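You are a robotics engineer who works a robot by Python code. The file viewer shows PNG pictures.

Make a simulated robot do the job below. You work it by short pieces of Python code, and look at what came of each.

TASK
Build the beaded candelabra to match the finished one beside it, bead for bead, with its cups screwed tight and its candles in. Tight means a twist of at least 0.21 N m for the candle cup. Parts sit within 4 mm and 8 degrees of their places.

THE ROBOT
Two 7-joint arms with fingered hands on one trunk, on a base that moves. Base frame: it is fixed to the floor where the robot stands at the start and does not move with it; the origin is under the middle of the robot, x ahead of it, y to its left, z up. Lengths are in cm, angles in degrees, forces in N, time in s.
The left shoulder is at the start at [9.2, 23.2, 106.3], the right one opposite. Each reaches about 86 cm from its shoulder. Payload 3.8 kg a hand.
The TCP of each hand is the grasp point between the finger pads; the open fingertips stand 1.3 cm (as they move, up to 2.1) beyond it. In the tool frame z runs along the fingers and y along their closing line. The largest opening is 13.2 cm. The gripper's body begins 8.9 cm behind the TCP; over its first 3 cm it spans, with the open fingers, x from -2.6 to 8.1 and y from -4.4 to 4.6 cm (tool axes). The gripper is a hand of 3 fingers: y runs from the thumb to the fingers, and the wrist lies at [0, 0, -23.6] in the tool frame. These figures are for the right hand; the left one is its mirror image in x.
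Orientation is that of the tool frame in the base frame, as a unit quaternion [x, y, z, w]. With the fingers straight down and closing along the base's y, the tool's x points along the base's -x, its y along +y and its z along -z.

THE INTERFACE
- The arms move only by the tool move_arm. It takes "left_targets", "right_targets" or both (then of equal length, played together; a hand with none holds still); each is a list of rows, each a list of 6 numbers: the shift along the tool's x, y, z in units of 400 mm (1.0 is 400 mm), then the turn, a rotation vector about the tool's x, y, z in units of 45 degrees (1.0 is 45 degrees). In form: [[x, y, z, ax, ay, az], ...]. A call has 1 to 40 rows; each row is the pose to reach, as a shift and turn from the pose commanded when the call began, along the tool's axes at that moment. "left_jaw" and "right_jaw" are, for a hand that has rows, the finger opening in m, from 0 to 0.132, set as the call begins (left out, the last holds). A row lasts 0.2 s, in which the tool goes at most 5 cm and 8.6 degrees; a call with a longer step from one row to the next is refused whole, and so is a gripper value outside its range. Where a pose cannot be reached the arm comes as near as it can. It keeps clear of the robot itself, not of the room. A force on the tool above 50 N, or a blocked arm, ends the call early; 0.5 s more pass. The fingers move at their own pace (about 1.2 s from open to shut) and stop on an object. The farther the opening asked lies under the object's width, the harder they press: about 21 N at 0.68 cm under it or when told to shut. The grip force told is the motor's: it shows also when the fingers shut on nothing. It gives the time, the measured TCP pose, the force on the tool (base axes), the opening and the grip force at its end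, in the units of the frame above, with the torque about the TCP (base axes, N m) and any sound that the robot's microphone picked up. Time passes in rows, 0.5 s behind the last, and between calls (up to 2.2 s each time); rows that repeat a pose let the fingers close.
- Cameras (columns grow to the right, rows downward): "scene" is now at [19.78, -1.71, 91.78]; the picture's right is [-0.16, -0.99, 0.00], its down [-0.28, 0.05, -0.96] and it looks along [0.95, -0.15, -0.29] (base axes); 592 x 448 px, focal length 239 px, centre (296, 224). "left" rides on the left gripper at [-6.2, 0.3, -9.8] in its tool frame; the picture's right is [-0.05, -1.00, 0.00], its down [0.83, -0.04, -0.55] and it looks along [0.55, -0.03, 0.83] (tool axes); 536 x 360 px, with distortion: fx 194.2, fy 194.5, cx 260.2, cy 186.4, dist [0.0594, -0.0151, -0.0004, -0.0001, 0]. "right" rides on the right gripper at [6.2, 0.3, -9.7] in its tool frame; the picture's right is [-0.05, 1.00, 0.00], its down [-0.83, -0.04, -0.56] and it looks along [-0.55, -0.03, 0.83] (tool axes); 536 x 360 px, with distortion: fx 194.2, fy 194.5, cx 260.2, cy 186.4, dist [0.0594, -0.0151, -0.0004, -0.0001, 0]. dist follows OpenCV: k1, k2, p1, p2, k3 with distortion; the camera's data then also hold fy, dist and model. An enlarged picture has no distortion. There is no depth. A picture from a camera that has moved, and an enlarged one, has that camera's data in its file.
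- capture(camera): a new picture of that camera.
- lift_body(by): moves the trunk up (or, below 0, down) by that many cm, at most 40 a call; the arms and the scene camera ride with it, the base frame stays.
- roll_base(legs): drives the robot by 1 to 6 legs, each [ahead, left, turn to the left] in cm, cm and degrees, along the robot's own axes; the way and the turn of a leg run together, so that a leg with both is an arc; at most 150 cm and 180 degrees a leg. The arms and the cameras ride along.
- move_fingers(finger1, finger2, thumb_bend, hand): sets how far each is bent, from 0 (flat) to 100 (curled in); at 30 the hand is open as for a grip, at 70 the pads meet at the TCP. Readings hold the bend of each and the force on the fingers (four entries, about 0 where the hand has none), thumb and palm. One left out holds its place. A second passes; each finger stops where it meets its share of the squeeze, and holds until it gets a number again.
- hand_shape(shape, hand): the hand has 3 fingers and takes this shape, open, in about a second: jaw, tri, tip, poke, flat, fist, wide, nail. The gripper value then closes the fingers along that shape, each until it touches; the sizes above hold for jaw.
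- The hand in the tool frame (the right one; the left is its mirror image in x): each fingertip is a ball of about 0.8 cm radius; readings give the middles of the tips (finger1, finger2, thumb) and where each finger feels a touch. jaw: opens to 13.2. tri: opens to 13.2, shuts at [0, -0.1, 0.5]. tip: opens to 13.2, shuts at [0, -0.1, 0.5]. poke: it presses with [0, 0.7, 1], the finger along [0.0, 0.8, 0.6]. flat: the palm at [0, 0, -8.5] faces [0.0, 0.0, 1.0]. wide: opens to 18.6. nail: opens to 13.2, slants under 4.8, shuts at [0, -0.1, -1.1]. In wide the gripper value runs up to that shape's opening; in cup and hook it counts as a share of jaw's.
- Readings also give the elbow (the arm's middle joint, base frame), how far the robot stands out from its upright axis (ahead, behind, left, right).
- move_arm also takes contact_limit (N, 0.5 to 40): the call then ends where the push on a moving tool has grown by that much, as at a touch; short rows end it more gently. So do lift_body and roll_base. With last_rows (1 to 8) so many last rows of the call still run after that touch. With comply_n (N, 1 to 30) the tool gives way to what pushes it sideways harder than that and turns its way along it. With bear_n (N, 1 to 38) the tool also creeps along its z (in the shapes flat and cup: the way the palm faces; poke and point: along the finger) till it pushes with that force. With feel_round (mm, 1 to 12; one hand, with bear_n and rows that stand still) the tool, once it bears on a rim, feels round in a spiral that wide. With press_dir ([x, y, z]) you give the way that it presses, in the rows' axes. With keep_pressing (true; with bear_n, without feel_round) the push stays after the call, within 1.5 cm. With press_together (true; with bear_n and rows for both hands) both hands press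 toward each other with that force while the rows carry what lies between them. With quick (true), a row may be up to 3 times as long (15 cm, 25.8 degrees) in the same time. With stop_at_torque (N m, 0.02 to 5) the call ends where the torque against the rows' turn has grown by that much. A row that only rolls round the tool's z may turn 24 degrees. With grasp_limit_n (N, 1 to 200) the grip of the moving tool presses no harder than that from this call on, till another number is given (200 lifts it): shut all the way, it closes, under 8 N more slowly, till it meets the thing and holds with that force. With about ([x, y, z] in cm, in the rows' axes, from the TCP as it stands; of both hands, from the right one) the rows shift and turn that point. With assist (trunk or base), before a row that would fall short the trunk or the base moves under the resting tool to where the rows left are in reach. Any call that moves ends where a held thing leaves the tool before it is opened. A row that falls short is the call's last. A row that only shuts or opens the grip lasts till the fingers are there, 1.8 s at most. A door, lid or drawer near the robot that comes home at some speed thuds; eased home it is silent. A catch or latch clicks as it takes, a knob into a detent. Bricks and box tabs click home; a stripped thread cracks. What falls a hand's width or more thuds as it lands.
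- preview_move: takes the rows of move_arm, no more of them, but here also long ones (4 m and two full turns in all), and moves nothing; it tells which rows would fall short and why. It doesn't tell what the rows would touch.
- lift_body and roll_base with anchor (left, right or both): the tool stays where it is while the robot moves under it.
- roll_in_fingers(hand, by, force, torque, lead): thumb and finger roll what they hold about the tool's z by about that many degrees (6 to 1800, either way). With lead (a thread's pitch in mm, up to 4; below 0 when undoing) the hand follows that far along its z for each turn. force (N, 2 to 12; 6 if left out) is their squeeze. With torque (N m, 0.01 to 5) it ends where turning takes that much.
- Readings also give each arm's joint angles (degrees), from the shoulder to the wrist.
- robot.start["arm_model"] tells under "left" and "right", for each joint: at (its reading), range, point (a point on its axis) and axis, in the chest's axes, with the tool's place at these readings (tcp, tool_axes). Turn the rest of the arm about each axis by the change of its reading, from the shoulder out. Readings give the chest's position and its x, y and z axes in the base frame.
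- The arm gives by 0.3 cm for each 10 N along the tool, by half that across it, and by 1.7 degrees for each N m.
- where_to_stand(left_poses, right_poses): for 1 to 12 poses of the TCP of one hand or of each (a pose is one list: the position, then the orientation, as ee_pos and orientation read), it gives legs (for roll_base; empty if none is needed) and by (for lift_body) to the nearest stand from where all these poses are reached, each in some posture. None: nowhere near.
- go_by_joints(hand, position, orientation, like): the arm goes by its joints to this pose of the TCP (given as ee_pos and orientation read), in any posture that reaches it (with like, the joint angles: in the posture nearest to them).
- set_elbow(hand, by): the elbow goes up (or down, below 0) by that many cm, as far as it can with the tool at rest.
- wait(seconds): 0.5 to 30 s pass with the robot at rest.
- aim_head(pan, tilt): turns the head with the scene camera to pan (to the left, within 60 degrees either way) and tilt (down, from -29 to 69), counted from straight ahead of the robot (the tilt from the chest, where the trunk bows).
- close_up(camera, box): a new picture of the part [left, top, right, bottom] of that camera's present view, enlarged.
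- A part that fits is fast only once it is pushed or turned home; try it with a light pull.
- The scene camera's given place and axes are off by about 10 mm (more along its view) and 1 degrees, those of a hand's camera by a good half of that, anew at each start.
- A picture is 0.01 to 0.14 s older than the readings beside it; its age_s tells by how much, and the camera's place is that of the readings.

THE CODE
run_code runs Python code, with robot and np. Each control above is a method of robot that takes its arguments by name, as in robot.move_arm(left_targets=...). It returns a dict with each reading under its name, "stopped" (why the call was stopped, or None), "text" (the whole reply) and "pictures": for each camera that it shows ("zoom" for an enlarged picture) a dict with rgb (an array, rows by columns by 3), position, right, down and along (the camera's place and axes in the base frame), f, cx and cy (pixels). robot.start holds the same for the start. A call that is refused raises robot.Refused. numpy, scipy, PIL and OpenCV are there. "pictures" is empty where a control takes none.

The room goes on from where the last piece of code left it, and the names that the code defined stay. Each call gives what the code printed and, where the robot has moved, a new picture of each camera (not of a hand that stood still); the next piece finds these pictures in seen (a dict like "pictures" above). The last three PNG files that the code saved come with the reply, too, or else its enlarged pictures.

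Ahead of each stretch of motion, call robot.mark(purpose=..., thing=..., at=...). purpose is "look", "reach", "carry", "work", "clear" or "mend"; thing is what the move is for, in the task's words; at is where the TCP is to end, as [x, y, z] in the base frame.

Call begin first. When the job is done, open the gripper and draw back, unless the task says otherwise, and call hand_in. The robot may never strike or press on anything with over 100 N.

Request:
begin()

```text
The code runs in /workdir/runs/start0.
t: 0.0
left_ee_pos: [46.3, 7.69, 110.54]
left_orientation: [0.0, 1.0, -0.001, 0.0]
left_force: [0.7, -0.8, 0.0]
left_torque: [0.03, -0.04, -0.01]
left_width: 13.2
left_gripper_force: 0.0
left_shape: jaw
left_bend: [30.0, 30.0, 30.0]
left_finger forces: [0.0, 0.1, 0.0, 0.0, 0.0, 0.0]
left_fingertips: [[-1.29, 7.39, 0.47], [1.27, 7.4, 0.49], [0.01, -7.44, 0.36]]
left_joint angles: [138.7, 52.3, -61.4, 87.3, -65.2, 115.2, -15.1]
left_elbow: [36.74, 32.4, 120.42]
right_ee_pos: [31.92, -18.97, 109.29]
right_orientation: [0.0, 1.0, 0.0, 0.0]
right_force: [0.0, -0.7, 0.6]
right_torque: [-0.02, -0.01, -0.01]
right_width: 13.17
right_gripper_force: 0.1
right_shape: jaw
right_bend: [30.0, 30.0, 30.0]
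right_finger forces: [0.0, 0.0, 0.0, 0.0, 0.0, 0.0]
right_fingertips: [[1.22, 7.36, 0.57], [-1.18, 7.41, 0.44], [-0.01, -7.47, 0.45]]
right_joint angles: [131.8, 77.3, -45.1, 121.6, 134.9, -115.2, 0.0]
right_elbow: [29.66, -45.1, 118.6]
trunk travel left (down, up): [-35.0, 13.2]
robot x, y, heading: [0.02, -0.03, -0.1]
stands out: [55.1, 28.0, 39.7, 52.3]
chest position: [4.74, 0.07, 104.83]
chest axes: [[0.874, 0.0, -0.4859], [0.0, 1.0, 0.0], [0.4859, 0.0, 0.874]]
head pan, tilt: [-9.1, 16.7]
at 0 s; pictures: scene, right, left
```

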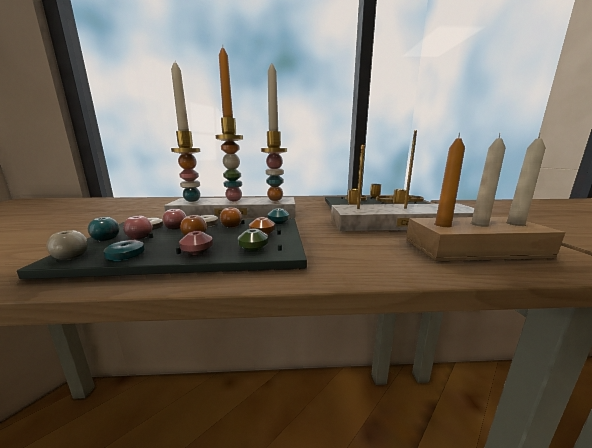

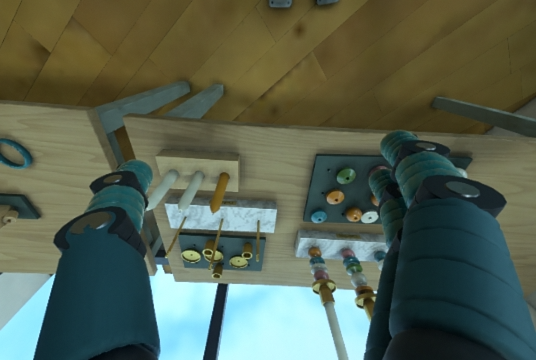

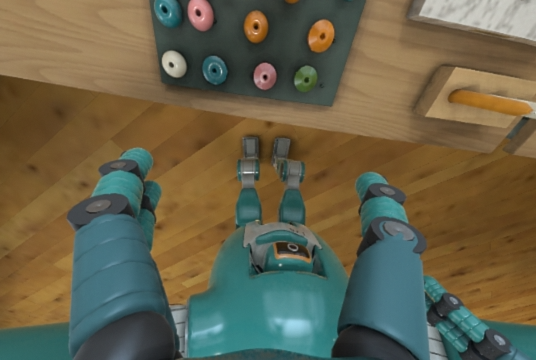

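```python
from PIL import Image
import cv2, json
print(robot.start.keys())
for k,v in robot.start['pictures'].items():
    print(k,{a:b for a,b in v.items() if a!='rgb'})
print(robot.start['arm_model'])
def sv(p,name):
    Image.fromarray(p['rgb'] if isinstance(p,dict) else p).save(name)
def cu(cam,box,name=None):
    r=robot.close_up(camera=cam,box=box)
    p=r['pictures']['zoom']
    if name: sv(p,name)
    return p
z1=cu('scene',[150,40,310,220],'a1.png')
z2=cu('scene',[10,180,320,290],'a2.png')
z3=cu('scene',[315,115,575,275],'a3.png')
print({a:b for a,b in z1.items() if a!='rgb'}, z1['rgb'].shape)
```

```text
dict_keys(['stopped', 'text', 't', 'left_ee_pos', 'left_orientation', 'left_force', 'left_torque', 'left_width', 'left_gripper_force', 'left_shape', 'left_bend', 'left_finger forces', 'left_fingertips', 'left_joint angles', 'left_elbow', 'right_ee_pos', 'right_orientation', 'right_force', 'right_torque', 'right_width', 'right_gripper_force', 'right_shape', 'right_bend', 'right_finger forces', 'right_fingertips', 'right_joint angles', 'right_elbow', 'trunk travel left (down, up)', 'robot x, y, heading', 'stands out', 'chest position', 'chest axes', 'head pan, tilt', 'pictures', 'arm_model'])
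scene {'position': array([19.78, -1.71, 91.78]), 'right': array([-0.1583, -0.9874,  0.    ]), 'down': array([-0.2832,  0.0454, -0.958 ]), 'along': array([ 0.9459, -0.1516, -0.2868]), 'f': 239.3, 'cx': 296.0, 'cy': 224.0, 'age_s': 0.028}
right {'position': array([ 25.77, -18.47, 119.11]), 'right': array([5.180e-02, 9.986e-01, 3.000e-04]), 'down': array([ 0.831 , -0.0432,  0.5547]), 'along': array([ 0.554 , -0.0285, -0.832 ]), 'f': 194.2, 'cx': 260.2, 'cy': 186.4, 'fy': 194.5, 'dist': array([ 0.0594, -0.0151, -0.0004, -0.0001,  0.    ]), 'model': 'radial', 'age_s': 0.056}
left {'position': array([ 52.52,   7.89, 120.29]), 'right': array([ 0.0531, -0.9986,  0.0019]), 'down': array([-0.8309, -0.0432,  0.5549]), 'along': array([-0.554, -0.031, -0.832]), 'f': 194.2, 'cx': 260.2, 'cy': 186.4, 'fy': 194.5, 'dist': array([ 0.0594, -0.0151, -0.0004, -0.0001,  0.    ]), 'model': 'radial', 'age_s': 0.023}
{'left': {'at': [138.69, 52.28, -61.41, 87.26, -65.21, 115.16, -15.13], 'range': [[-66.0, 170.0], [-23.0, 147.0], [-147.0, 147.0], [2.0, 144.0], [-164.0, 164.0], [-115.0, 115.0], [-172.0, 172.0]], 'point': [[2.0, 17.39, 0.0], [3.35, 23.24, 3.41], [8.57, 26.79, 10.74], [20.68, 32.45, 29.16], [22.28, 25.34, 35.97], [22.27, 7.67, 45.83], [24.94, 7.67, 41.03]], 'axis': [[0.0, -0.9553, -0.2955], [-0.7512, -0.1951, 0.6306], [-0.5401, -0.3676, -0.7571], [0.8412, -0.2638, -0.472], [0.0004, 0.8732, -0.4873], [0.8436, 0.2613, 0.469], [-0.4861, 0.0011, 0.8739]], 'slides': [False, False, False, False, False, False, False], 'tcp': [33.76, 7.65, 25.18], 'tool_axes': [[-0.8739, -0.0004, -0.4861], [0.0002, 1.0, -0.0011], [0.4861, -0.0011, -0.8739]]}, 'right': {'at': [131.84, 77.3, -45.07, 121.56, 134.87, -115.17, -0.03], 'range': [[-66.0, 170.0], [-23.0, 147.0], [-147.0, 147.0], [2.0, 144.0], [-164.0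, 164.0], [-115.0, 115.0], [-172.0, 172.0]], 'point': [[2.0, -17.39, 0.0], [3.52, -23.29, 3.25], [7.11, -30.35, 8.8], [15.45, -45.01, 24.08], [14.4, -37.28, 30.3], [10.23, -18.97, 37.83], [12.9, -18.97, 33.03]], 'axis': [[0.0, -0.9553, 0.2955], [0.667, -0.2202, -0.7118], [0.3713, -0.7301, 0.5738], [-0.9284, -0.3011, 0.2177], [-0.2061, 0.9049, 0.3724], [0.8741, -0.0009, 0.4858], [0.4858, 0.0005, -0.8741]], 'slides': [False, False, False, False, False, False, False], 'tcp': [21.71, -18.96, 17.18], 'tool_axes': [[-0.8741, 0.0004, -0.4858], [0.0001, 1.0, 0.0006], [0.4858, 0.0005, -0.8741]]}}
{'position': array([19.78, -1.71, 91.78]), 'right': array([-0.1583, -0.9874,  0.    ]), 'down': array([-0.2832,  0.0454, -0.958 ]), 'along': array([ 0.9459, -0.1516, -0.2868]), 'f': 595.7, 'cx': 460.3, 'cy': 458.0, 'age_s': 0.028} (448, 592, 3)
at 0 s; pictures: a1.png, a2.png, a3.png
```

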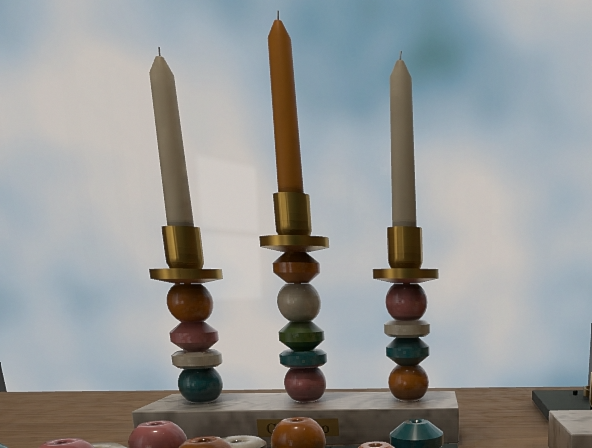

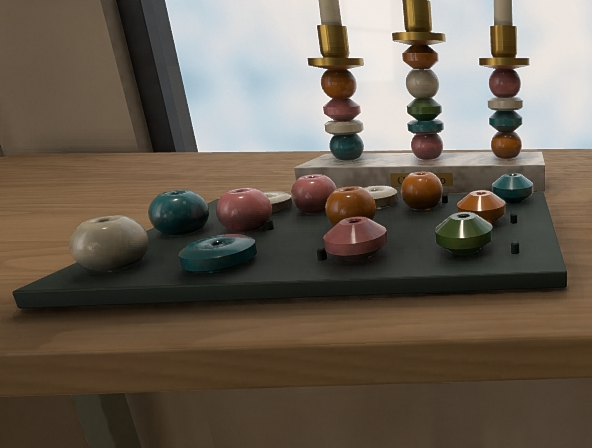

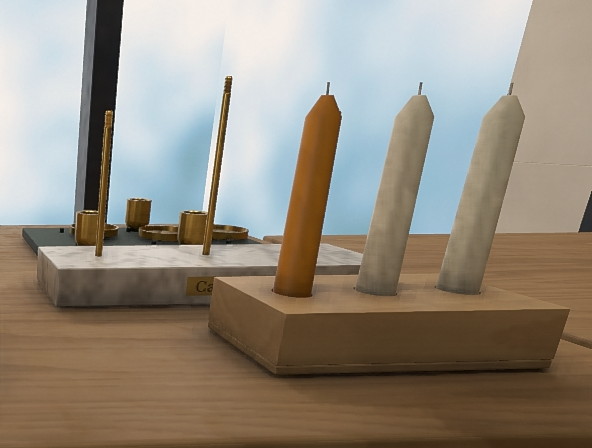

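```python
z4=cu('right',[140,140,300,290],'a1.png')
z5=cu('right',[280,140,440,330],'a2.png')
z6=cu('left',[130,0,390,130],'a3.png')
for z in (z4,z5,z6): print({a:b for a,b in z.items() if a!='rgb'}, z['rgb'].shape)
```

```text
{'position': array([ 25.77, -18.47, 119.11]), 'right': array([5.180e-02, 9.986e-01, 3.000e-04]), 'down': array([ 0.831 , -0.0432,  0.5547]), 'along': array([ 0.554 , -0.0285, -0.832 ]), 'f': 469.6, 'cx': 362.3, 'cy': 111.2, 'age_s': 0.056} (357, 536, 3)
{'position': array([ 25.77, -18.47, 119.11]), 'right': array([5.180e-02, 9.986e-01, 3.000e-04]), 'down': array([ 0.831 , -0.0432,  0.5547]), 'along': array([ 0.554 , -0.0285, -0.832 ]), 'f': 373.3, 'cx': 83.0, 'cy': 88.7, 'age_s': 0.056} (357, 536, 3)
{'position': array([ 52.52,   7.89, 120.29]), 'right': array([ 0.0531, -0.9986,  0.0019]), 'down': array([-0.8309, -0.0432,  0.5549]), 'along': array([-0.554, -0.031, -0.832]), 'f': 410.9, 'cx': 268.3, 'cy': 378.5, 'age_s': 0.023} (357, 536, 3)
at 0 s; pictures: a1.png, a2.png, a3.png
```

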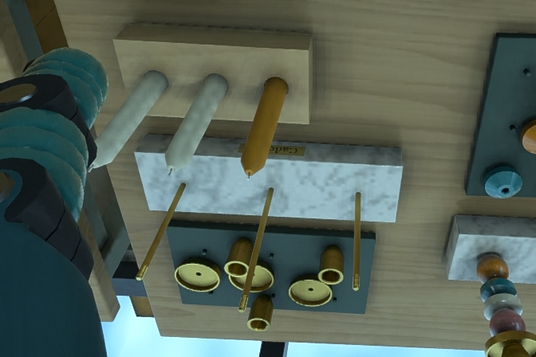

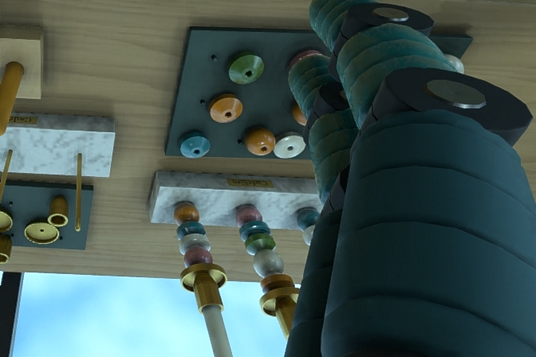

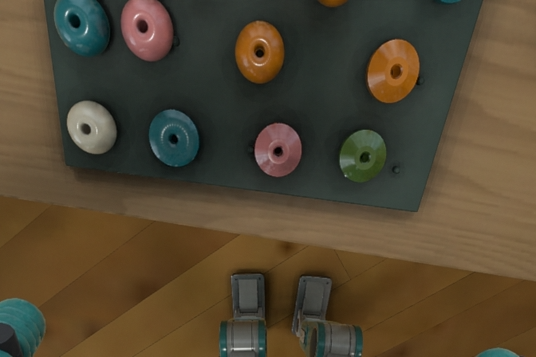

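```python
def up(p,name,s=2):
    im=p['rgb'] if isinstance(p,dict) else p
    im=cv2.resize(im,None,fx=s,fy=s,interpolation=cv2.INTER_CUBIC)
    Image.fromarray(im).save(name)
z7=cu('scene',[165,125,297,225]); up(z7,'a1.png')
z8=cu('scene',[320,120,480,240]); up(z8,'a2.png')
z9=cu('right',[165,195,285,285]); up(z9,'a3.png')
for z in (z7,z8,z9): print({a:b for a,b in z.items() if a!='rgb'}, z['rgb'].shape)
```

```text
{'position': array([19.78, -1.71, 91.78]), 'right': array([-0.1583, -0.9874,  0.    ]), 'down': array([-0.2832,  0.0454, -0.958 ]), 'along': array([ 0.9459, -0.1516, -0.2868]), 'f': 1072.2, 'cx': 587.2, 'cy': 443.5, 'age_s': 0.028} (448, 592, 3)
{'position': array([19.78, -1.71, 91.78]), 'right': array([-0.1583, -0.9874,  0.    ]), 'down': array([-0.2832,  0.0454, -0.958 ]), 'along': array([ 0.9459, -0.1516, -0.2868]), 'f': 885.5, 'cx': -88.8, 'cy': 386.8, 'age_s': 0.028} (448, 592, 3)
{'position': array([ 25.77, -18.47, 119.11]), 'right': array([5.180e-02, 9.986e-01, 3.000e-04]), 'down': array([ 0.831 , -0.0432,  0.5547]), 'along': array([ 0.554 , -0.0285, -0.832 ]), 'f': 783.3, 'cx': 407.4, 'cy': -34.2, 'age_s': 0.056} (357, 536, 3)
at 0 s; pictures: a1.png, a2.png, a3.png
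```

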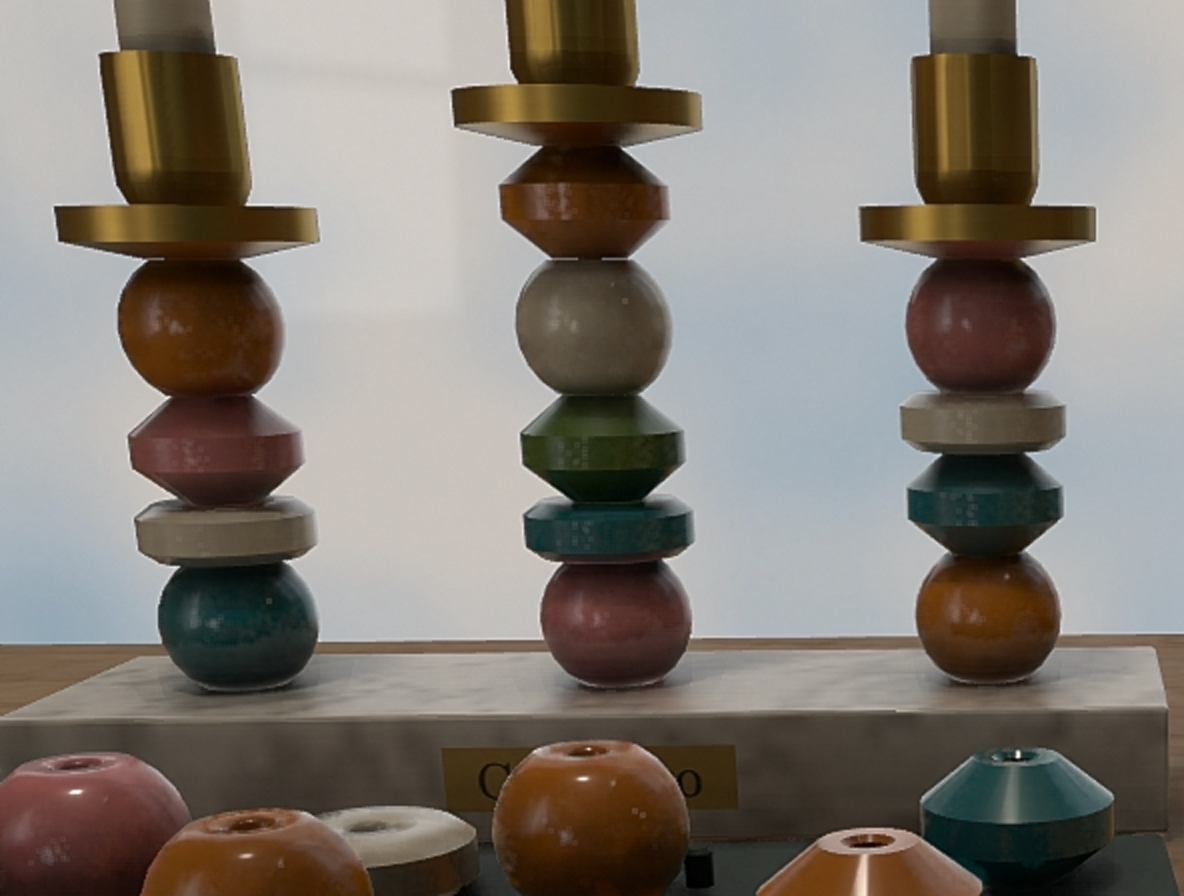

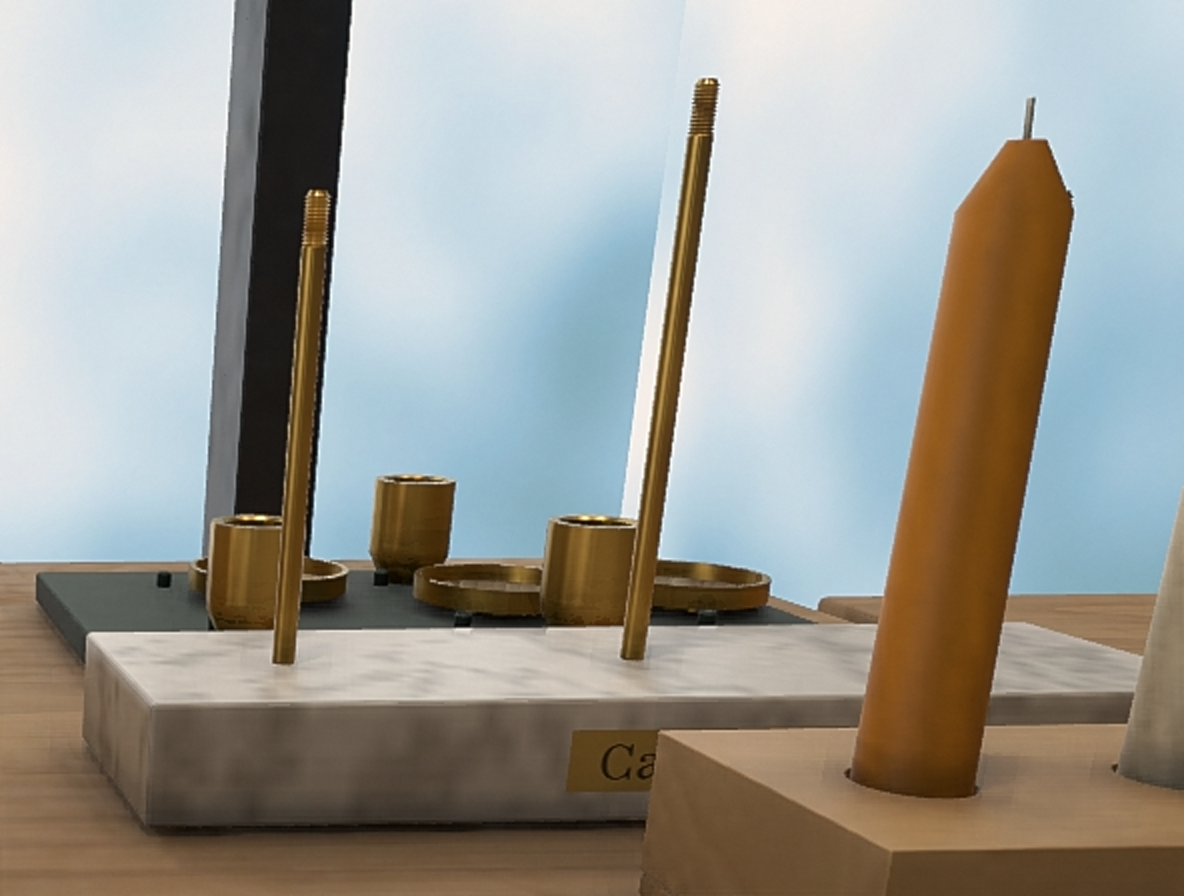

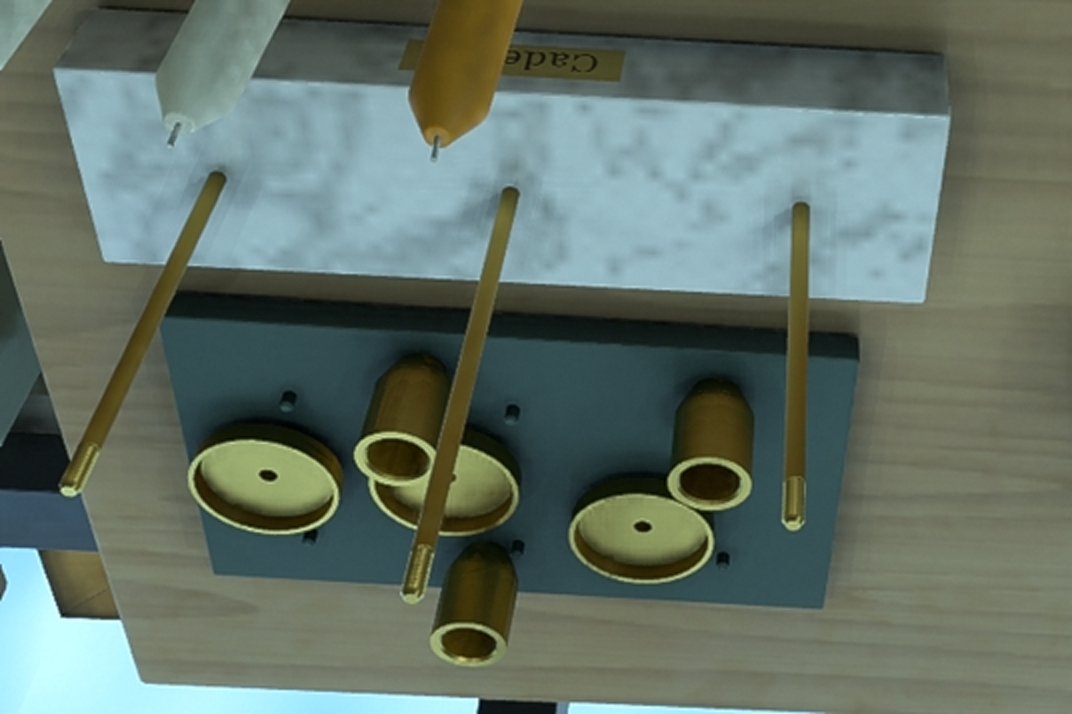

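```python
from scipy.spatial.transform import Rotation as Rot
def ray(p,u,v,s=1):
    u=(u+0.5)/s-0.5 if s!=1 else u; v=(v+0.5)/s-0.5 if s!=1 else v
    if 'dist' in p and p.get('dist') is not None:
        K=np.array([[p['f'],0,p['cx']],[0,p.get('fy',p['f']),p['cy']],[0,0,1]])
        x,y=cv2.undistortPoints(np.array([[[u,v]]],float),K,np.array(p['dist']))[0,0]
    else:
        x=(u-p['cx'])/p['f']; y=(v-p['cy'])/p['f']
    d=np.array(p['along'])+x*np.array(p['right'])+y*np.array(p['down'])
    return np.array(p['position'],float), d/np.linalg.norm(d)
def tri(*rs):
    A=np.zeros((3,3));b=np.zeros(3)
    for o,d in rs:
        M=np.eye(3)-np.outer(d,d);A+=M;b+=M@o
    X=np.linalg.solve(A,b)
    e=[np.linalg.norm((np.eye(3)-np.outer(d,d))@(X-o)) for o,d in rs]
    return X.round(2),np.round(e,2)
def onz(r,z):
    o,d=r; return (o+d*(z-o[2])/d[2]).round(2)
def proj(p,X):
    X=np.atleast_2d(np.array(X,float))-np.array(p['position'])
    c=np.stack([X@p['right'],X@p['down'],X@p['along']],1)
    if 'dist' in p and p.get('dist') is not None:
        K=np.array([[p['f'],0,p['cx']],[0,p.get('fy',p['f']),p['cy']],[0,0,1]])
        return cv2.projectPoints(c,np.zeros(3),np.zeros(3),K,np.array(p['dist']))[0][:,0]
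    return np.stack([p['cx']+p['f']*c[:,0]/c[:,2],p['cy']+p['f']*c[:,1]/c[:,2]],1)
pairs={'rodL top':((318,191),(793,522)),'rodL base':((284,661),(801,207)),'rodM top':((707,79),(413,594)),'rodM base':((632,657),(511,192)),
'base FL':((152,706),(948,115)),'base BL':((87,633),(925,302)),'base FL bot':((147,826),(944,55)),'base BR':((1023,622),(105,261)),
'cupA':((247,519),(710,483)),'cupB':((415,479),(468,643)),'cupC':((592,520),(395,457)),'tray BL':((37,573),(824,607)),'wick':((1031,98),(434,160))}
for k,(a,b) in pairs.items():
    print(k,*tri(ray(z8,*a,2),ray(z9,*b,2)))
```

```text
rodL top [ 62.32 -20.81  92.93] [0.17 0.17]
rodL base [ 61.81 -20.64  81.41] [0.19 0.19]
rodM top [ 61.38 -30.26  95.47] [0.33 0.33]
rodM base [ 60.85 -29.97  81.34] [0.33 0.33]
base FL [ 58.16 -15.81  81.35] [0.17 0.17]
base BL [ 66.44 -16.72  81.35] [0.08 0.08]
base FL bot [ 58.02 -15.77  78.46] [0.14 0.14]
base BR [ 63.54 -44.18  81.22] [0.48 0.48]
cupA [ 73.64 -24.46  83.17] [0.35 0.35]
cupB [ 83.18 -35.01  83.08] [0.3 0.3]
cupC [ 71.79 -35.49  83.13] [0.46 0.46]
tray BL [ 87.21 -21.2   79.22] [0.08 0.08]
wick [ 48.18 -27.49  94.06] [0.38 0.38]
at 0 s; pictures: none, as the robot has not moved
```

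```python
z10=cu('scene',[35,190,175,290]); up(z10,'a1.png')
z11=cu('scene',[160,185,310,285]); up(z11,'a2.png')
z12=cu('left',[140,0,370,115]); up(z12,'a3.png')
for z in (z10,z11,z12): print({a:b for a,b in z.items() if a!='rgb'}, z['rgb'].shape)
```

```text
{'position': array([19.78, -1.71, 91.78]), 'right': array([-0.1583, -0.9874,  0.    ]), 'down': array([-0.2832,  0.0454, -0.958 ]), 'along': array([ 0.9459, -0.1516, -0.2868]), 'f': 1012.1, 'cx': 1103.7, 'cy': 156.3, 'age_s': 0.028} (448, 592, 3)
{'position': array([19.78, -1.71, 91.78]), 'right': array([-0.1583, -0.9874,  0.    ]), 'down': array([-0.2832,  0.0454, -0.958 ]), 'along': array([ 0.9459, -0.1516, -0.2868]), 'f': 944.6, 'cx': 536.7, 'cy': 180.6, 'age_s': 0.028} (448, 592, 3)
{'position': array([ 52.52,   7.89, 120.29]), 'right': array([ 0.0531, -0.9986,  0.0019]), 'down': array([-0.8309, -0.0432,  0.5549]), 'along': array([-0.554, -0.031, -0.832]), 'f': 463.7, 'cx': 279.5, 'cy': 427.2, 'age_s': 0.023} (357, 536, 3)
at 0 s; pictures: a1.png, a2.png, a3.png
```

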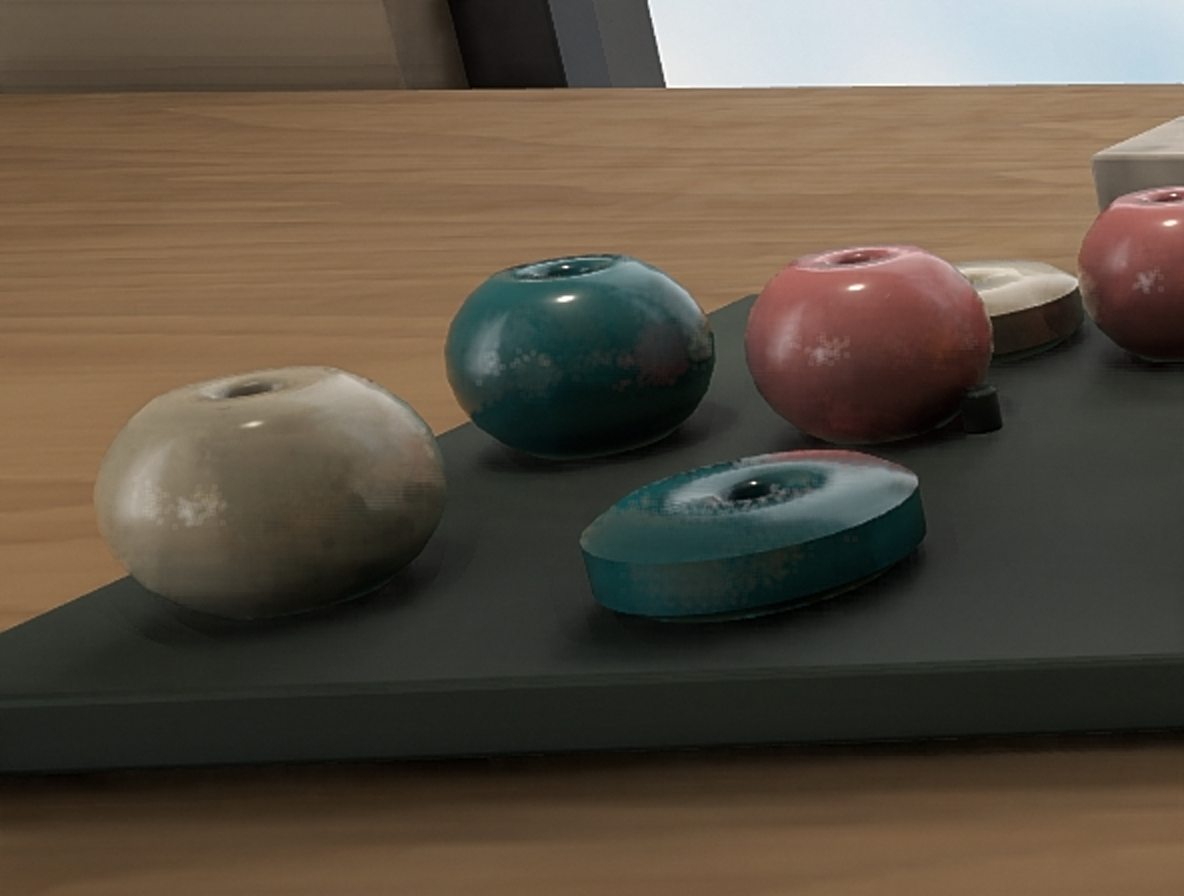

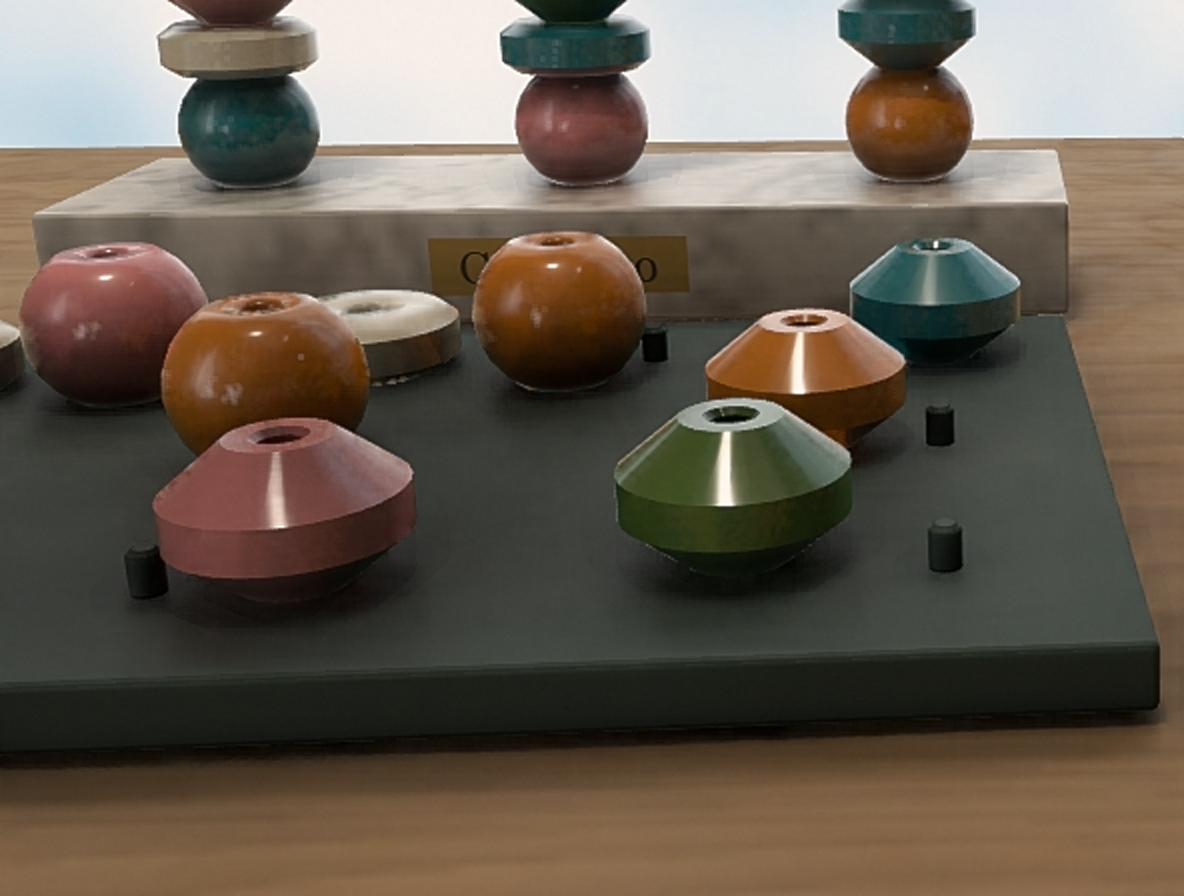

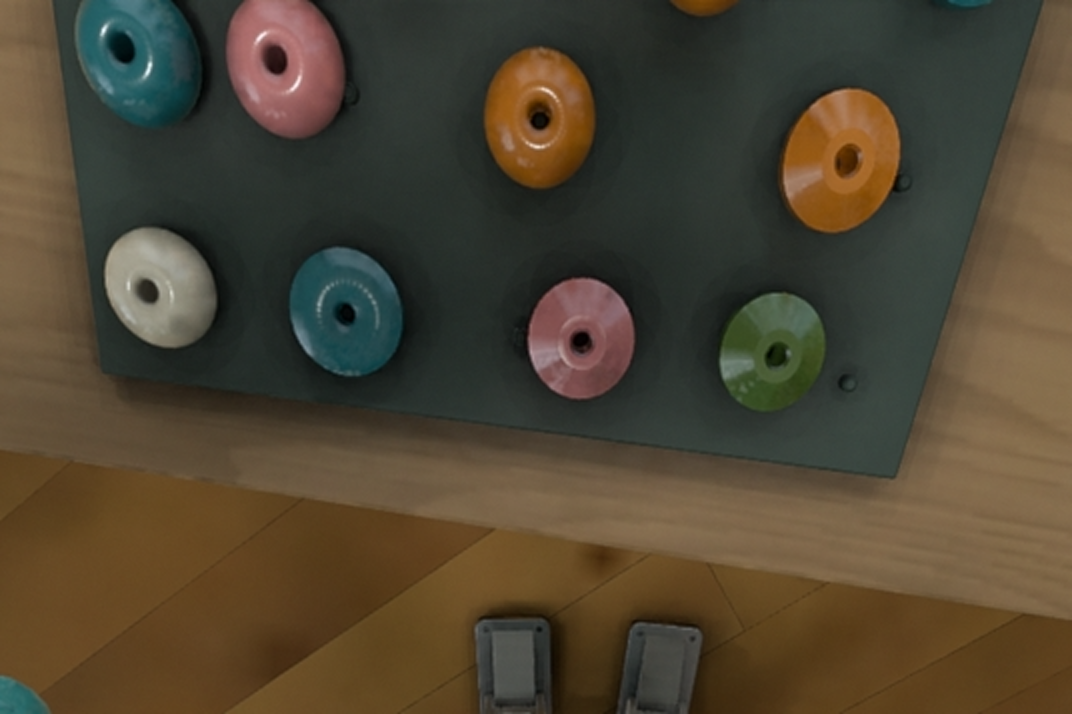

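```python
z13=cu('right',[285,145,405,265]); up(z13,'a1.png',2)
z14=cu('right',[135,140,260,225]); up(z14,'a2.png',2)
z15=cu('scene',[395,125,575,270]); up(z15,'a3.png',2)
for z in (z13,z14,z15): print({a:b for a,b in z.items() if a!='rgb'}, z['rgb'].shape)
```

```text
{'position': array([ 25.77, -18.47, 119.11]), 'right': array([5.180e-02, 9.986e-01, 3.000e-04]), 'down': array([ 0.831 , -0.0432,  0.5547]), 'along': array([ 0.554 , -0.0285, -0.832 ]), 'f': 583.8, 'cx': 19.0, 'cy': 123.6, 'age_s': 0.056} (357, 536, 3)
{'position': array([ 25.77, -18.47, 119.11]), 'right': array([5.180e-02, 9.986e-01, 3.000e-04]), 'down': array([ 0.831 , -0.0432,  0.5547]), 'along': array([ 0.554 , -0.0285, -0.832 ]), 'f': 820.2, 'cx': 527.0, 'cy': 194.9, 'age_s': 0.056} (357, 536, 3)
{'position': array([19.78, -1.71, 91.78]), 'right': array([-0.1583, -0.9874,  0.    ]), 'down': array([-0.2832,  0.0454, -0.958 ]), 'along': array([ 0.9459, -0.1516, -0.2868]), 'f': 739.5, 'cx': -287.9, 'cy': 305.9, 'age_s': 0.028} (448, 592, 3)
at 0 s; pictures: a1.png, a2.png, a3.png
```

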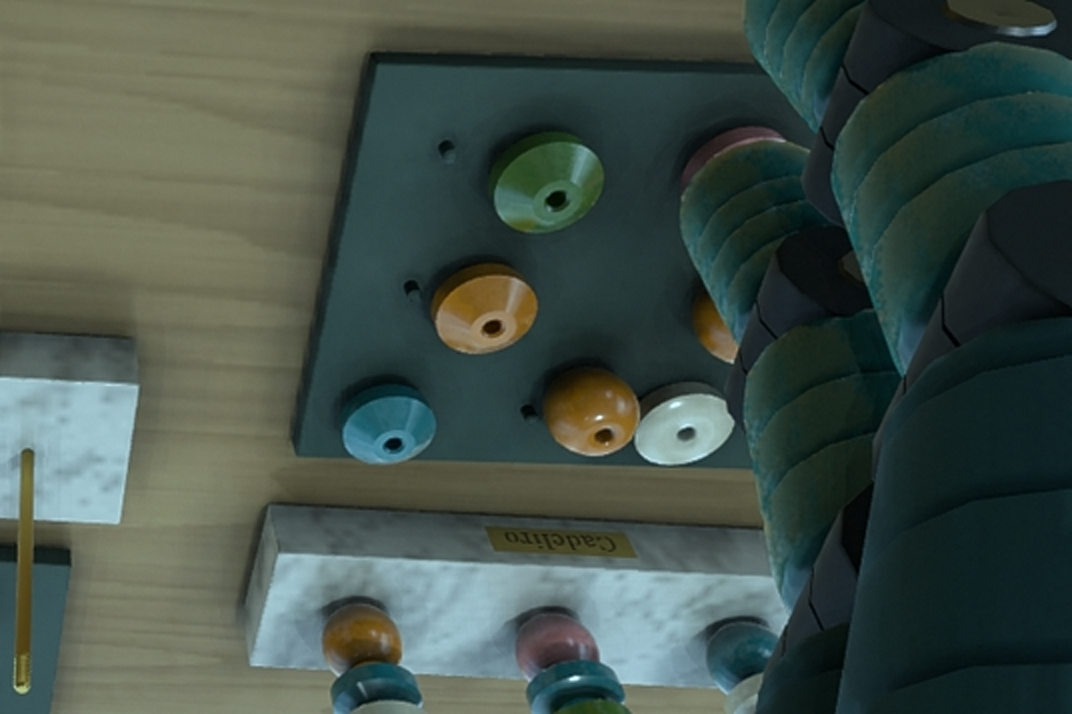

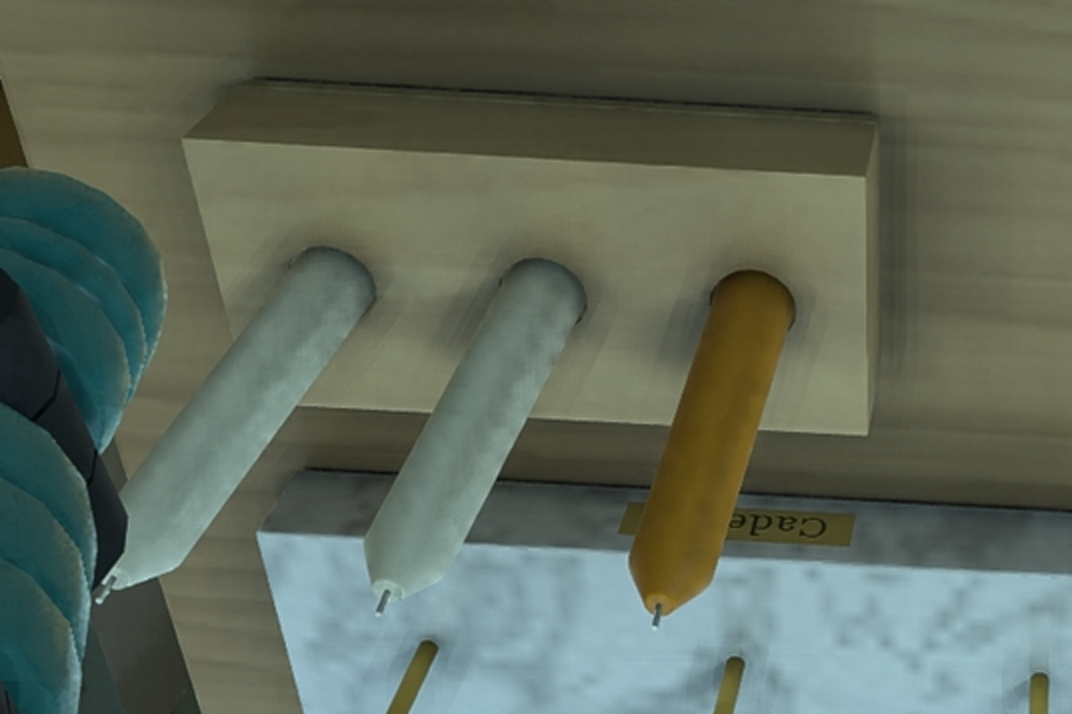

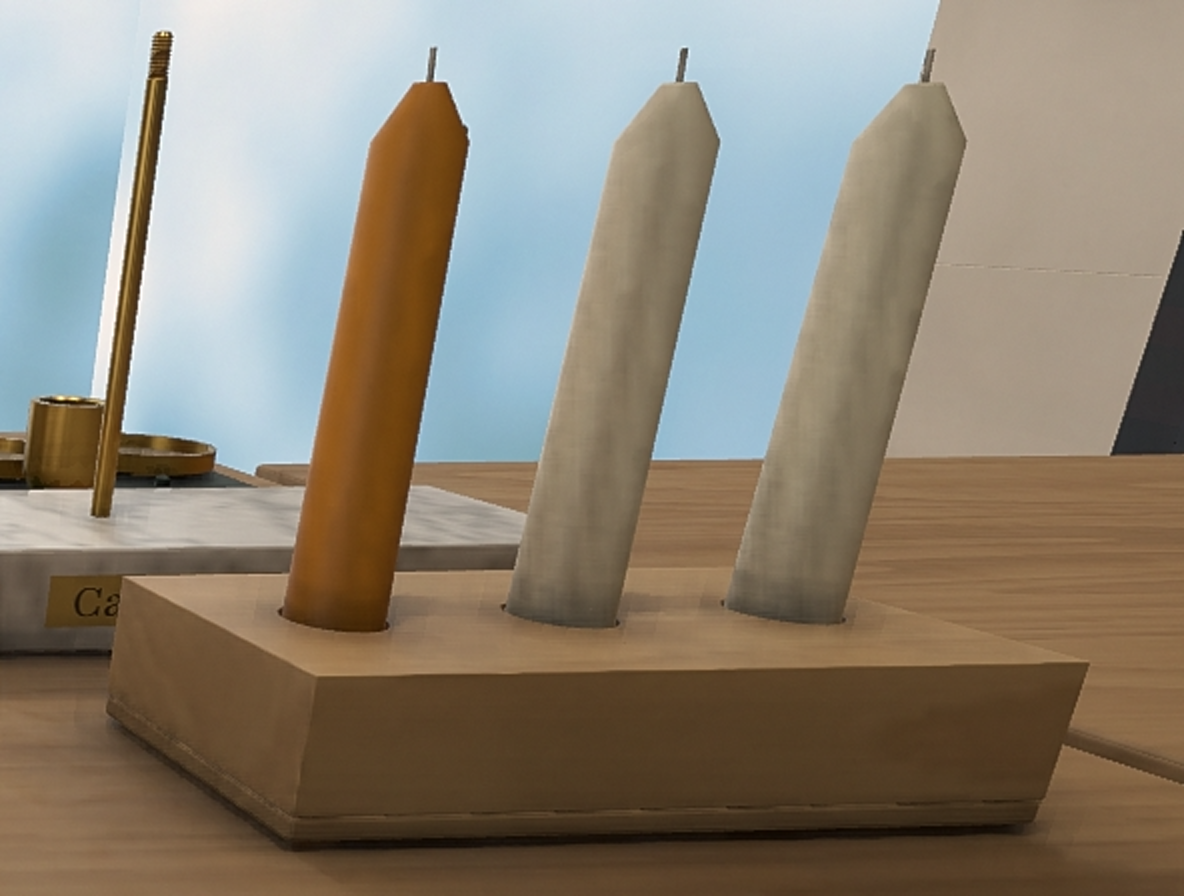

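```python
from scipy.optimize import least_squares
OBS=[]  # (cam, pose dict, normalized xy, name, sigma)
def nxy(p,u,v,s=1):
    u=(u+0.5)/s-0.5; v=(v+0.5)/s-0.5
    if p.get('dist') is not None:
        K=np.array([[p['f'],0,p['cx']],[0,p.get('fy',p['f']),p['cy']],[0,0,1]])
        return cv2.undistortPoints(np.array([[[u,v]]],float),K,np.array(p['dist']))[0,0]
    return np.array([(u-p['cx'])/p['f'],(v-p['cy'])/p['f']])
def Rc(p):
    M=np.stack([p['right'],p['down'],p['along']],1); U,_,Vt=np.linalg.svd(M); return U@Vt
def add(cam,p,d,s=2,sig=0.0015):
    for k,(u,v) in d.items():
        OBS.append((cam,np.array(p['position'],float),Rc(p),nxy(p,u,v,s),k,sig))
add('scene',z8,{k:a for k,(a,b) in pairs.items()})
add('right',z9,{k:b for k,(a,b) in pairs.items()})
add('scene',z10,{'wball':(255,386),'tball':(570,267),'pball1':(858,257),'tdisc':(748,488),'wdisc1':(985,277)})
add('scene',z11,{'pball2':(115,251),'oball1':(265,303),'wdisc2':(372,302),'oball2':(558,241),'tbic':(932,245),'obic':(803,319),'gbic':(731,414),'pbic':(281,435),'peg1':(946,524),'peg2':(940,407),'bt FR':(1158,645),'bt BR':(1063,317),'mb FR':(1068,203),'mb BR':(1058,151)})
add('left',z12,{'wball':(146,290),'tball':(120,45),'pball1':(273,58),'tdisc':(345,314),'oball1':(539,116),'obic':(848,160),'gbic':(778,355),'pbic':(581,341),'peg1':(848,383),'peg2':(903,182),'bt FR':(896,477)})
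add('right',z13,{'gbic':(557,199),'obic':(492,327),'tbic':(394,443),'oball2':(604,436),'wdisc2':(686,433),'peg1':(447,156),'bt FR':(376,63),'bt BR':(298,456),'mb FR':(280,553),'mb BR':(250,665)})
add('right',z14,{'wick':(655,627),'wick2':(379,615),'wick3':(98,603),'cb FL':(865,177),'cb FR':(184,138),'cb BL':(867,435),'cb FL bot':(877,116)})
add('scene',z15,{'wick':(433,47),'wick2':(685,48),'wick3':(932,48),'cb FL':(316,677),'cb FR':(1088,662),'cb BL':(122,577)})
add('right',z9,{'rodR top':(71,487),'rodR base':(218,177),'base FR':(55,68),'panA':(642,526),'panC':(268,475),'panB':(449,478)})
VERT=[('rodL top','rodL base'),('rodM top','rodM base'),('rodR top','rodR base'),('base FL','base FL bot'),('cb FL','cb FL bot')]
LEVEL=[['rodL base','rodM base','rodR base','base FL','base BL','base BR','base FR','mb FR','mb BR'],['wball','tball','pball1','pball2','oball1','oball2'],['tbic','obic','gbic','pbic'],['tdisc','wdisc1','wdisc2'],['bt FR','bt BR','tray BL'],['cupA','cupB','cupC'],['wick','wick2','wick3'],['cb FL','cb FR','cb BL'],['rodL top','rodR top'],['peg1','peg2'],['panA','panB','panC']]
ZPRI={'panA':(79.9,0.3)}
CAL={c:np.zeros(6) for c in ('scene','left','right')}
PRI={'scene':np.array([.7,.7,1.2,.015,.015,.015]),'left':np.array([.4,.4,.6,.009,.009,.009]),'right':np.array([.4,.4,.6,.009,.009,.009])}
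PT={}
def bundle(verbose=True):
    names=sorted({o[4] for o in OBS}); ix={n:i for i,n in enumerate(names)}
    cams=list(CAL)
    X0=[]
    for n in names:
        if n in PT: X0.append(PT[n]); continue
        rs=[(o[1],o[2]@np.r_[o[3],1]/np.linalg.norm(np.r_[o[3],1])) for o in OBS if o[4]==n]
        X0.append(tri(*rs)[0] if len(rs)>1 and np.linalg.norm(rs[0][0]-rs[-1][0])>2 else onz(rs[0],81))
    x0=np.r_[np.concatenate([CAL[c] for c in cams]),np.ravel(X0)]
    ci=np.array([cams.index(o[0]) for o in OBS]); pi=np.array([ix[o[4]] for o in OBS])
    Op=np.array([o[1] for o in OBS]);OR=np.array([o[2] for o in OBS]);Ox=np.array([o[3] for o in OBS]);Os=np.array([o[5] for o in OBS])
    def res(x):
        C=x[:6*len(cams)].reshape(-1,6);X=x[6*len(cams):].reshape(-1,3)
        dR=Rot.from_rotvec(C[:,3:]).as_matrix()
        c=np.einsum('nji,nj->ni',OR,X[pi]-Op)-C[ci,:3]
        c=np.einsum('nji,nj->ni',dR[ci],c)
        r=[((c[:,:2]/c[:,2:]-Ox)/Os[:,None]).ravel()]
        r+= [C[i]/PRI[k] for i,k in enumerate(cams)]
        for a,b in VERT:
            if a in ix and b in ix: r.append((X[ix[a]]-X[ix[b]])[:2]/0.02)
        for g in LEVEL:
            g=[n for n in g if n in ix]
            if len(g)>1:
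                zz=X[[ix[n] for n in g],2]; r.append((zz-zz.mean())/0.02)
        for n,(z,s) in ZPRI.items():
            if n in ix: r.append([(X[ix[n],2]-z)/s])
        return np.concatenate(r)
    s=least_squares(res,x0,loss='soft_l1',f_scale=2)
    for i,c in enumerate(cams): CAL[c]=s.x[6*i:6*i+6]
    X=s.x[6*len(cams):].reshape(-1,3)
    for n in names: PT[n]=X[ix[n]]
    r=res(s.x)[:2*len(OBS)].reshape(-1,2)
    if verbose:
        for c in cams: print(c,CAL[c][:3].round(2),np.degrees(CAL[c][3:]).round(2))
        print('rms',np.sqrt((r**2).mean()).round(2),[(o[0],o[4],e.round(1)) for o,e in zip(OBS,r) if np.abs(e).max()>2.5])
bundle()
for n in PT: print(n,PT[n].round(2))
```

```text
scene [ 3.2  -3.77 29.66] [ 8.84 -0.97  2.5 ]
left [ 17.12 -14.35  30.62] [ 2.14 -0.44 -0.07]
right [10.08  0.53 39.09] [-30.47 -21.99  -4.87]
rms 25.59 [('scene', 'rodL top', array([-13.5,  -0.3])), ('scene', 'rodM top', array([-36.7,  -0.5])), ('scene', 'base FL bot', array([2.8, 0.2])), ('scene', 'base BR', array([  1.4, -12.8])), ('scene', 'cupB', array([1.5, 9. ])), ('scene', 'cupC', array([-1.4, -9.2])), ('scene', 'tray BL', array([  7.8, -19.8])), ('scene', 'wick', array([ -1. , 141.8])), ('right', 'rodL top', array([-42.6,  -1.1])), ('right', 'rodM top', array([-13.2,  -1.7])), ('right', 'base FL bot', array([3.8, 0.9])), ('right', 'base BR', array([ 4.2, -0.7])), ('right', 'cupB', array([ 23.5, -58.4])), ('right', 'wick', array([-153.7,   80.5])), ('scene', 'wdisc2', array([ 4. , -0.5])), ('scene', 'bt BR', array([ 4.5, -0. ])), ('scene', 'mb BR', array([ 3.8, -0. ])), ('left', 'bt FR', array([-3.8, -0.4])), ('right', 'gbic', array([-10.5,  13.1])), ('right', 'obic', array([ -0.8, -11.4])), ('right', 'wdisc2', array([13.4, -0.2])), ('right', 'bt BR', array([5.5, 0.5])), ('right',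 'mb BR', array([2.8, 0.4])), ('right', 'wick', array([-153.6,   81.3])), ('right', 'wick3', array([ 3.3, 17.6])), ('right', 'cb FR', array([ 1.6, 24.8])), ('scene', 'wick', array([ -0.7, 142.1])), ('right', 'panC', array([  0.8, -25.4]))]
base BL [48.4  -9.54 86.88]
base BR [ 51.36 -12.27  86.67]
base FL [48.4  -9.54 86.88]
base FL bot [48.4  -9.54 86.88]
base FR [48.49 -9.64 86.86]
bt BR [48.4  -9.54 86.88]
bt FR [48.39 -9.54 86.88]
cb BL [48.4  -9.54 86.88]
cb FL [48.39 -9.54 86.88]
cb FL bot [48.39 -9.54 86.88]
cb FR [48.4  -9.54 86.88]
cupA [48.41 -9.55 86.88]
cupB [143.27 -58.11  86.9 ]
cupC [108.89 -47.1   86.87]
gbic [48.39 -9.54 86.88]
mb BR [48.4  -9.54 86.88]
mb FR [48.4  -9.54 86.88]
oball1 [48.39 -9.54 86.88]
oball2 [48.39 -9.54 86.88]
obic [48.39 -9.54 86.88]
panA [ 59.45 -14.25  86.77]
panB [ 77.82 -26.38  86.8 ]
panC [109.13 -53.75  86.8 ]
pball1 [48.39 -9.54 86.88]
pball2 [48.62 -9.46 86.87]
pbic [48.39 -9.54 86.88]
peg1 [48.39 -9.54 86.88]
peg2 [48.39 -9.54 86.88]
rodL base [48.4  -9.54 86.88]
rodL top [48.4  -9.54 86.89]
rodM base [48.4  -9.54 86.88]
rodM top [48.4  -9.54 86.89]
rodR base [48.54 -9.67 86.86]
rodR top [48.54 -9.67 86.9 ]
tball [48.39 -9.54 86.88]
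tbic [48.4  -9.54 86.88]
tdisc [48.39 -9.54 86.88]
tray BL [112.73 -28.2   86.87]
wball [48.39 -9.54 86.88]
wdisc1 [48.52 -9.48 86.87]
wdisc2 [48.39 -9.54 86.88]
wick [-118.84  144.23   86.89]
wick2 [48.39 -9.54 86.88]
wick3 [48.39 -9.54 86.88]
at 0 s; pictures: none, as the robot has not moved
```

```python
import inspect
def bundle(verbose=True):
    names=sorted({o[4] for o in OBS}); ix={n:i for i,n in enumerate(names)}
    cams=list(CAL)
    X0=[]
    for n in names:
        if n in PT: X0.append(PT[n]); continue
        rs=[(o[1],o[2]@np.r_[o[3],1]/np.linalg.norm(np.r_[o[3],1])) for o in OBS if o[4]==n]
        far=max(np.linalg.norm(a[0]-rs[0][0]) for a in rs)
        X0.append(tri(*rs)[0] if far>2 else onz(rs[0],93 if 'top' in n else 81))
    x0=np.r_[np.concatenate([CAL[c] for c in cams]),np.ravel(X0)]
    ci=np.array([cams.index(o[0]) for o in OBS]); pi=np.array([ix[o[4]] for o in OBS])
    Op=np.array([o[1] for o in OBS]);OR=np.array([o[2] for o in OBS]);Ox=np.array([o[3] for o in OBS]);Os=np.array([o[5] for o in OBS])
    def res(x):
        C=x[:6*len(cams)].reshape(-1,6);X=x[6*len(cams):].reshape(-1,3)
        dR=Rot.from_rotvec(C[:,3:]).as_matrix()
        c=np.einsum('nji,nj->ni',OR,X[pi]-Op)-C[ci,:3]
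        c=np.einsum('nji,nj->ni',dR[ci],c)
        r=[((c[:,:2]/c[:,2:]-Ox)/Os[:,None]).ravel()]
        r+= [C[i]/PRI[k] for i,k in enumerate(cams)]
        for a,b in VERT:
            if a in ix and b in ix: r.append((X[ix[a]]-X[ix[b]])[:2]/0.03)
        for g in LEVEL:
            g=[n for n in g if n in ix]
            if len(g)>1:
                zz=X[[ix[n] for n in g],2]; r.append((zz-zz.mean())/0.03)
        for n,(z,s) in ZPRI.items():
            if n in ix: r.append([(X[ix[n],2]-z)/s])
        return np.concatenate(r)
    s=least_squares(res,x0,x_scale='jac')
    for i,c in enumerate(cams): CAL[c]=s.x[6*i:6*i+6]
    X=s.x[6*len(cams):].reshape(-1,3)
    for n in names: PT[n]=X[ix[n]]
    r=res(s.x)[:2*len(OBS)].reshape(-1,2)
    if verbose:
        for c in cams: print(c,CAL[c][:3].round(2),np.degrees(CAL[c][3:]).round(2))
        print('rms',np.sqrt((r**2).mean()).round(2),[(o[0],o[4],e.round(1)) for o,e in zip(OBS,r) if np.abs(e).max()>2.5])
PT.clear()
for c in CAL: CAL[c]=np.zeros(6)
bundle()
for n in PT: print(n,PT[n].round(2))
```

```text
scene [ 0.15  0.23 -1.15] [ 0.06 -0.17  0.14]
left [ 0.12  0.09 -0.41] [-0.12  0.09  0.38]
right [ 0.15 -0.    0.45] [-0.19 -0.24 -0.46]
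rms 0.47 []
base BL [ 66.48 -16.82  81.28]
base BR [ 63.47 -44.33  81.28]
base FL [ 58.2  -15.95  81.27]
base FL bot [ 58.21 -15.95  78.21]
base FR [ 55.17 -43.39  81.28]
bt BR [64.47 -8.55 79.3 ]
bt FR [44.85 -7.12 79.3 ]
cb BL [ 52.   -25.03  81.86]
cb FL [ 44.14 -24.22  81.87]
cb FL bot [ 44.14 -24.23  78.26]
cb FR [ 42.34 -40.87  81.87]
cupA [ 73.56 -24.51  83.2 ]
cupB [ 83.   -35.    83.19]
cupC [ 71.69 -35.56  83.19]
gbic [49.35 -0.68 81.98]
mb BR [ 77.02 -10.33  81.28]
mb FR [68.77 -9.37 81.28]
oball1 [55.81  8.3  82.61]
oball2 [60.63  3.27 82.6 ]
obic [55.21 -2.02 81.98]
panA [ 80.43 -28.17  79.9 ]
panB [ 77.13 -35.39  79.9 ]
panC [ 76.68 -42.44  79.9 ]
pball1 [56.82 16.7  82.61]
pball2 [61.03 12.57 82.61]
pbic [49.47  6.57 81.98]
peg1 [48.38 -4.15 80.12]
peg2 [54.81 -4.61 80.13]
rodL base [ 61.89 -20.82  81.29]
rodL top [ 61.89 -20.82  93.12]
rodM base [ 60.83 -30.16  81.29]
rodM top [ 60.83 -30.16  95.7 ]
rodR base [ 59.79 -39.52  81.29]
rodR top [ 59.79 -39.52  93.11]
tball [56.91 21.39 82.61]
tbic [61.33 -5.09 81.98]
tdisc [49.8  15.4  80.87]
tray BL [ 87.09 -21.17  79.3 ]
wball [50.36 21.88 82.61]
wdisc1 [61.75 16.77 80.88]
wdisc2 [62.27  7.73 80.89]
wick [ 47.76 -27.53  94.29]
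wick2 [ 47.19 -32.96  94.29]
wick3 [ 46.66 -38.44  94.29]
at 0 s; pictures: none, as the robot has not moved
```

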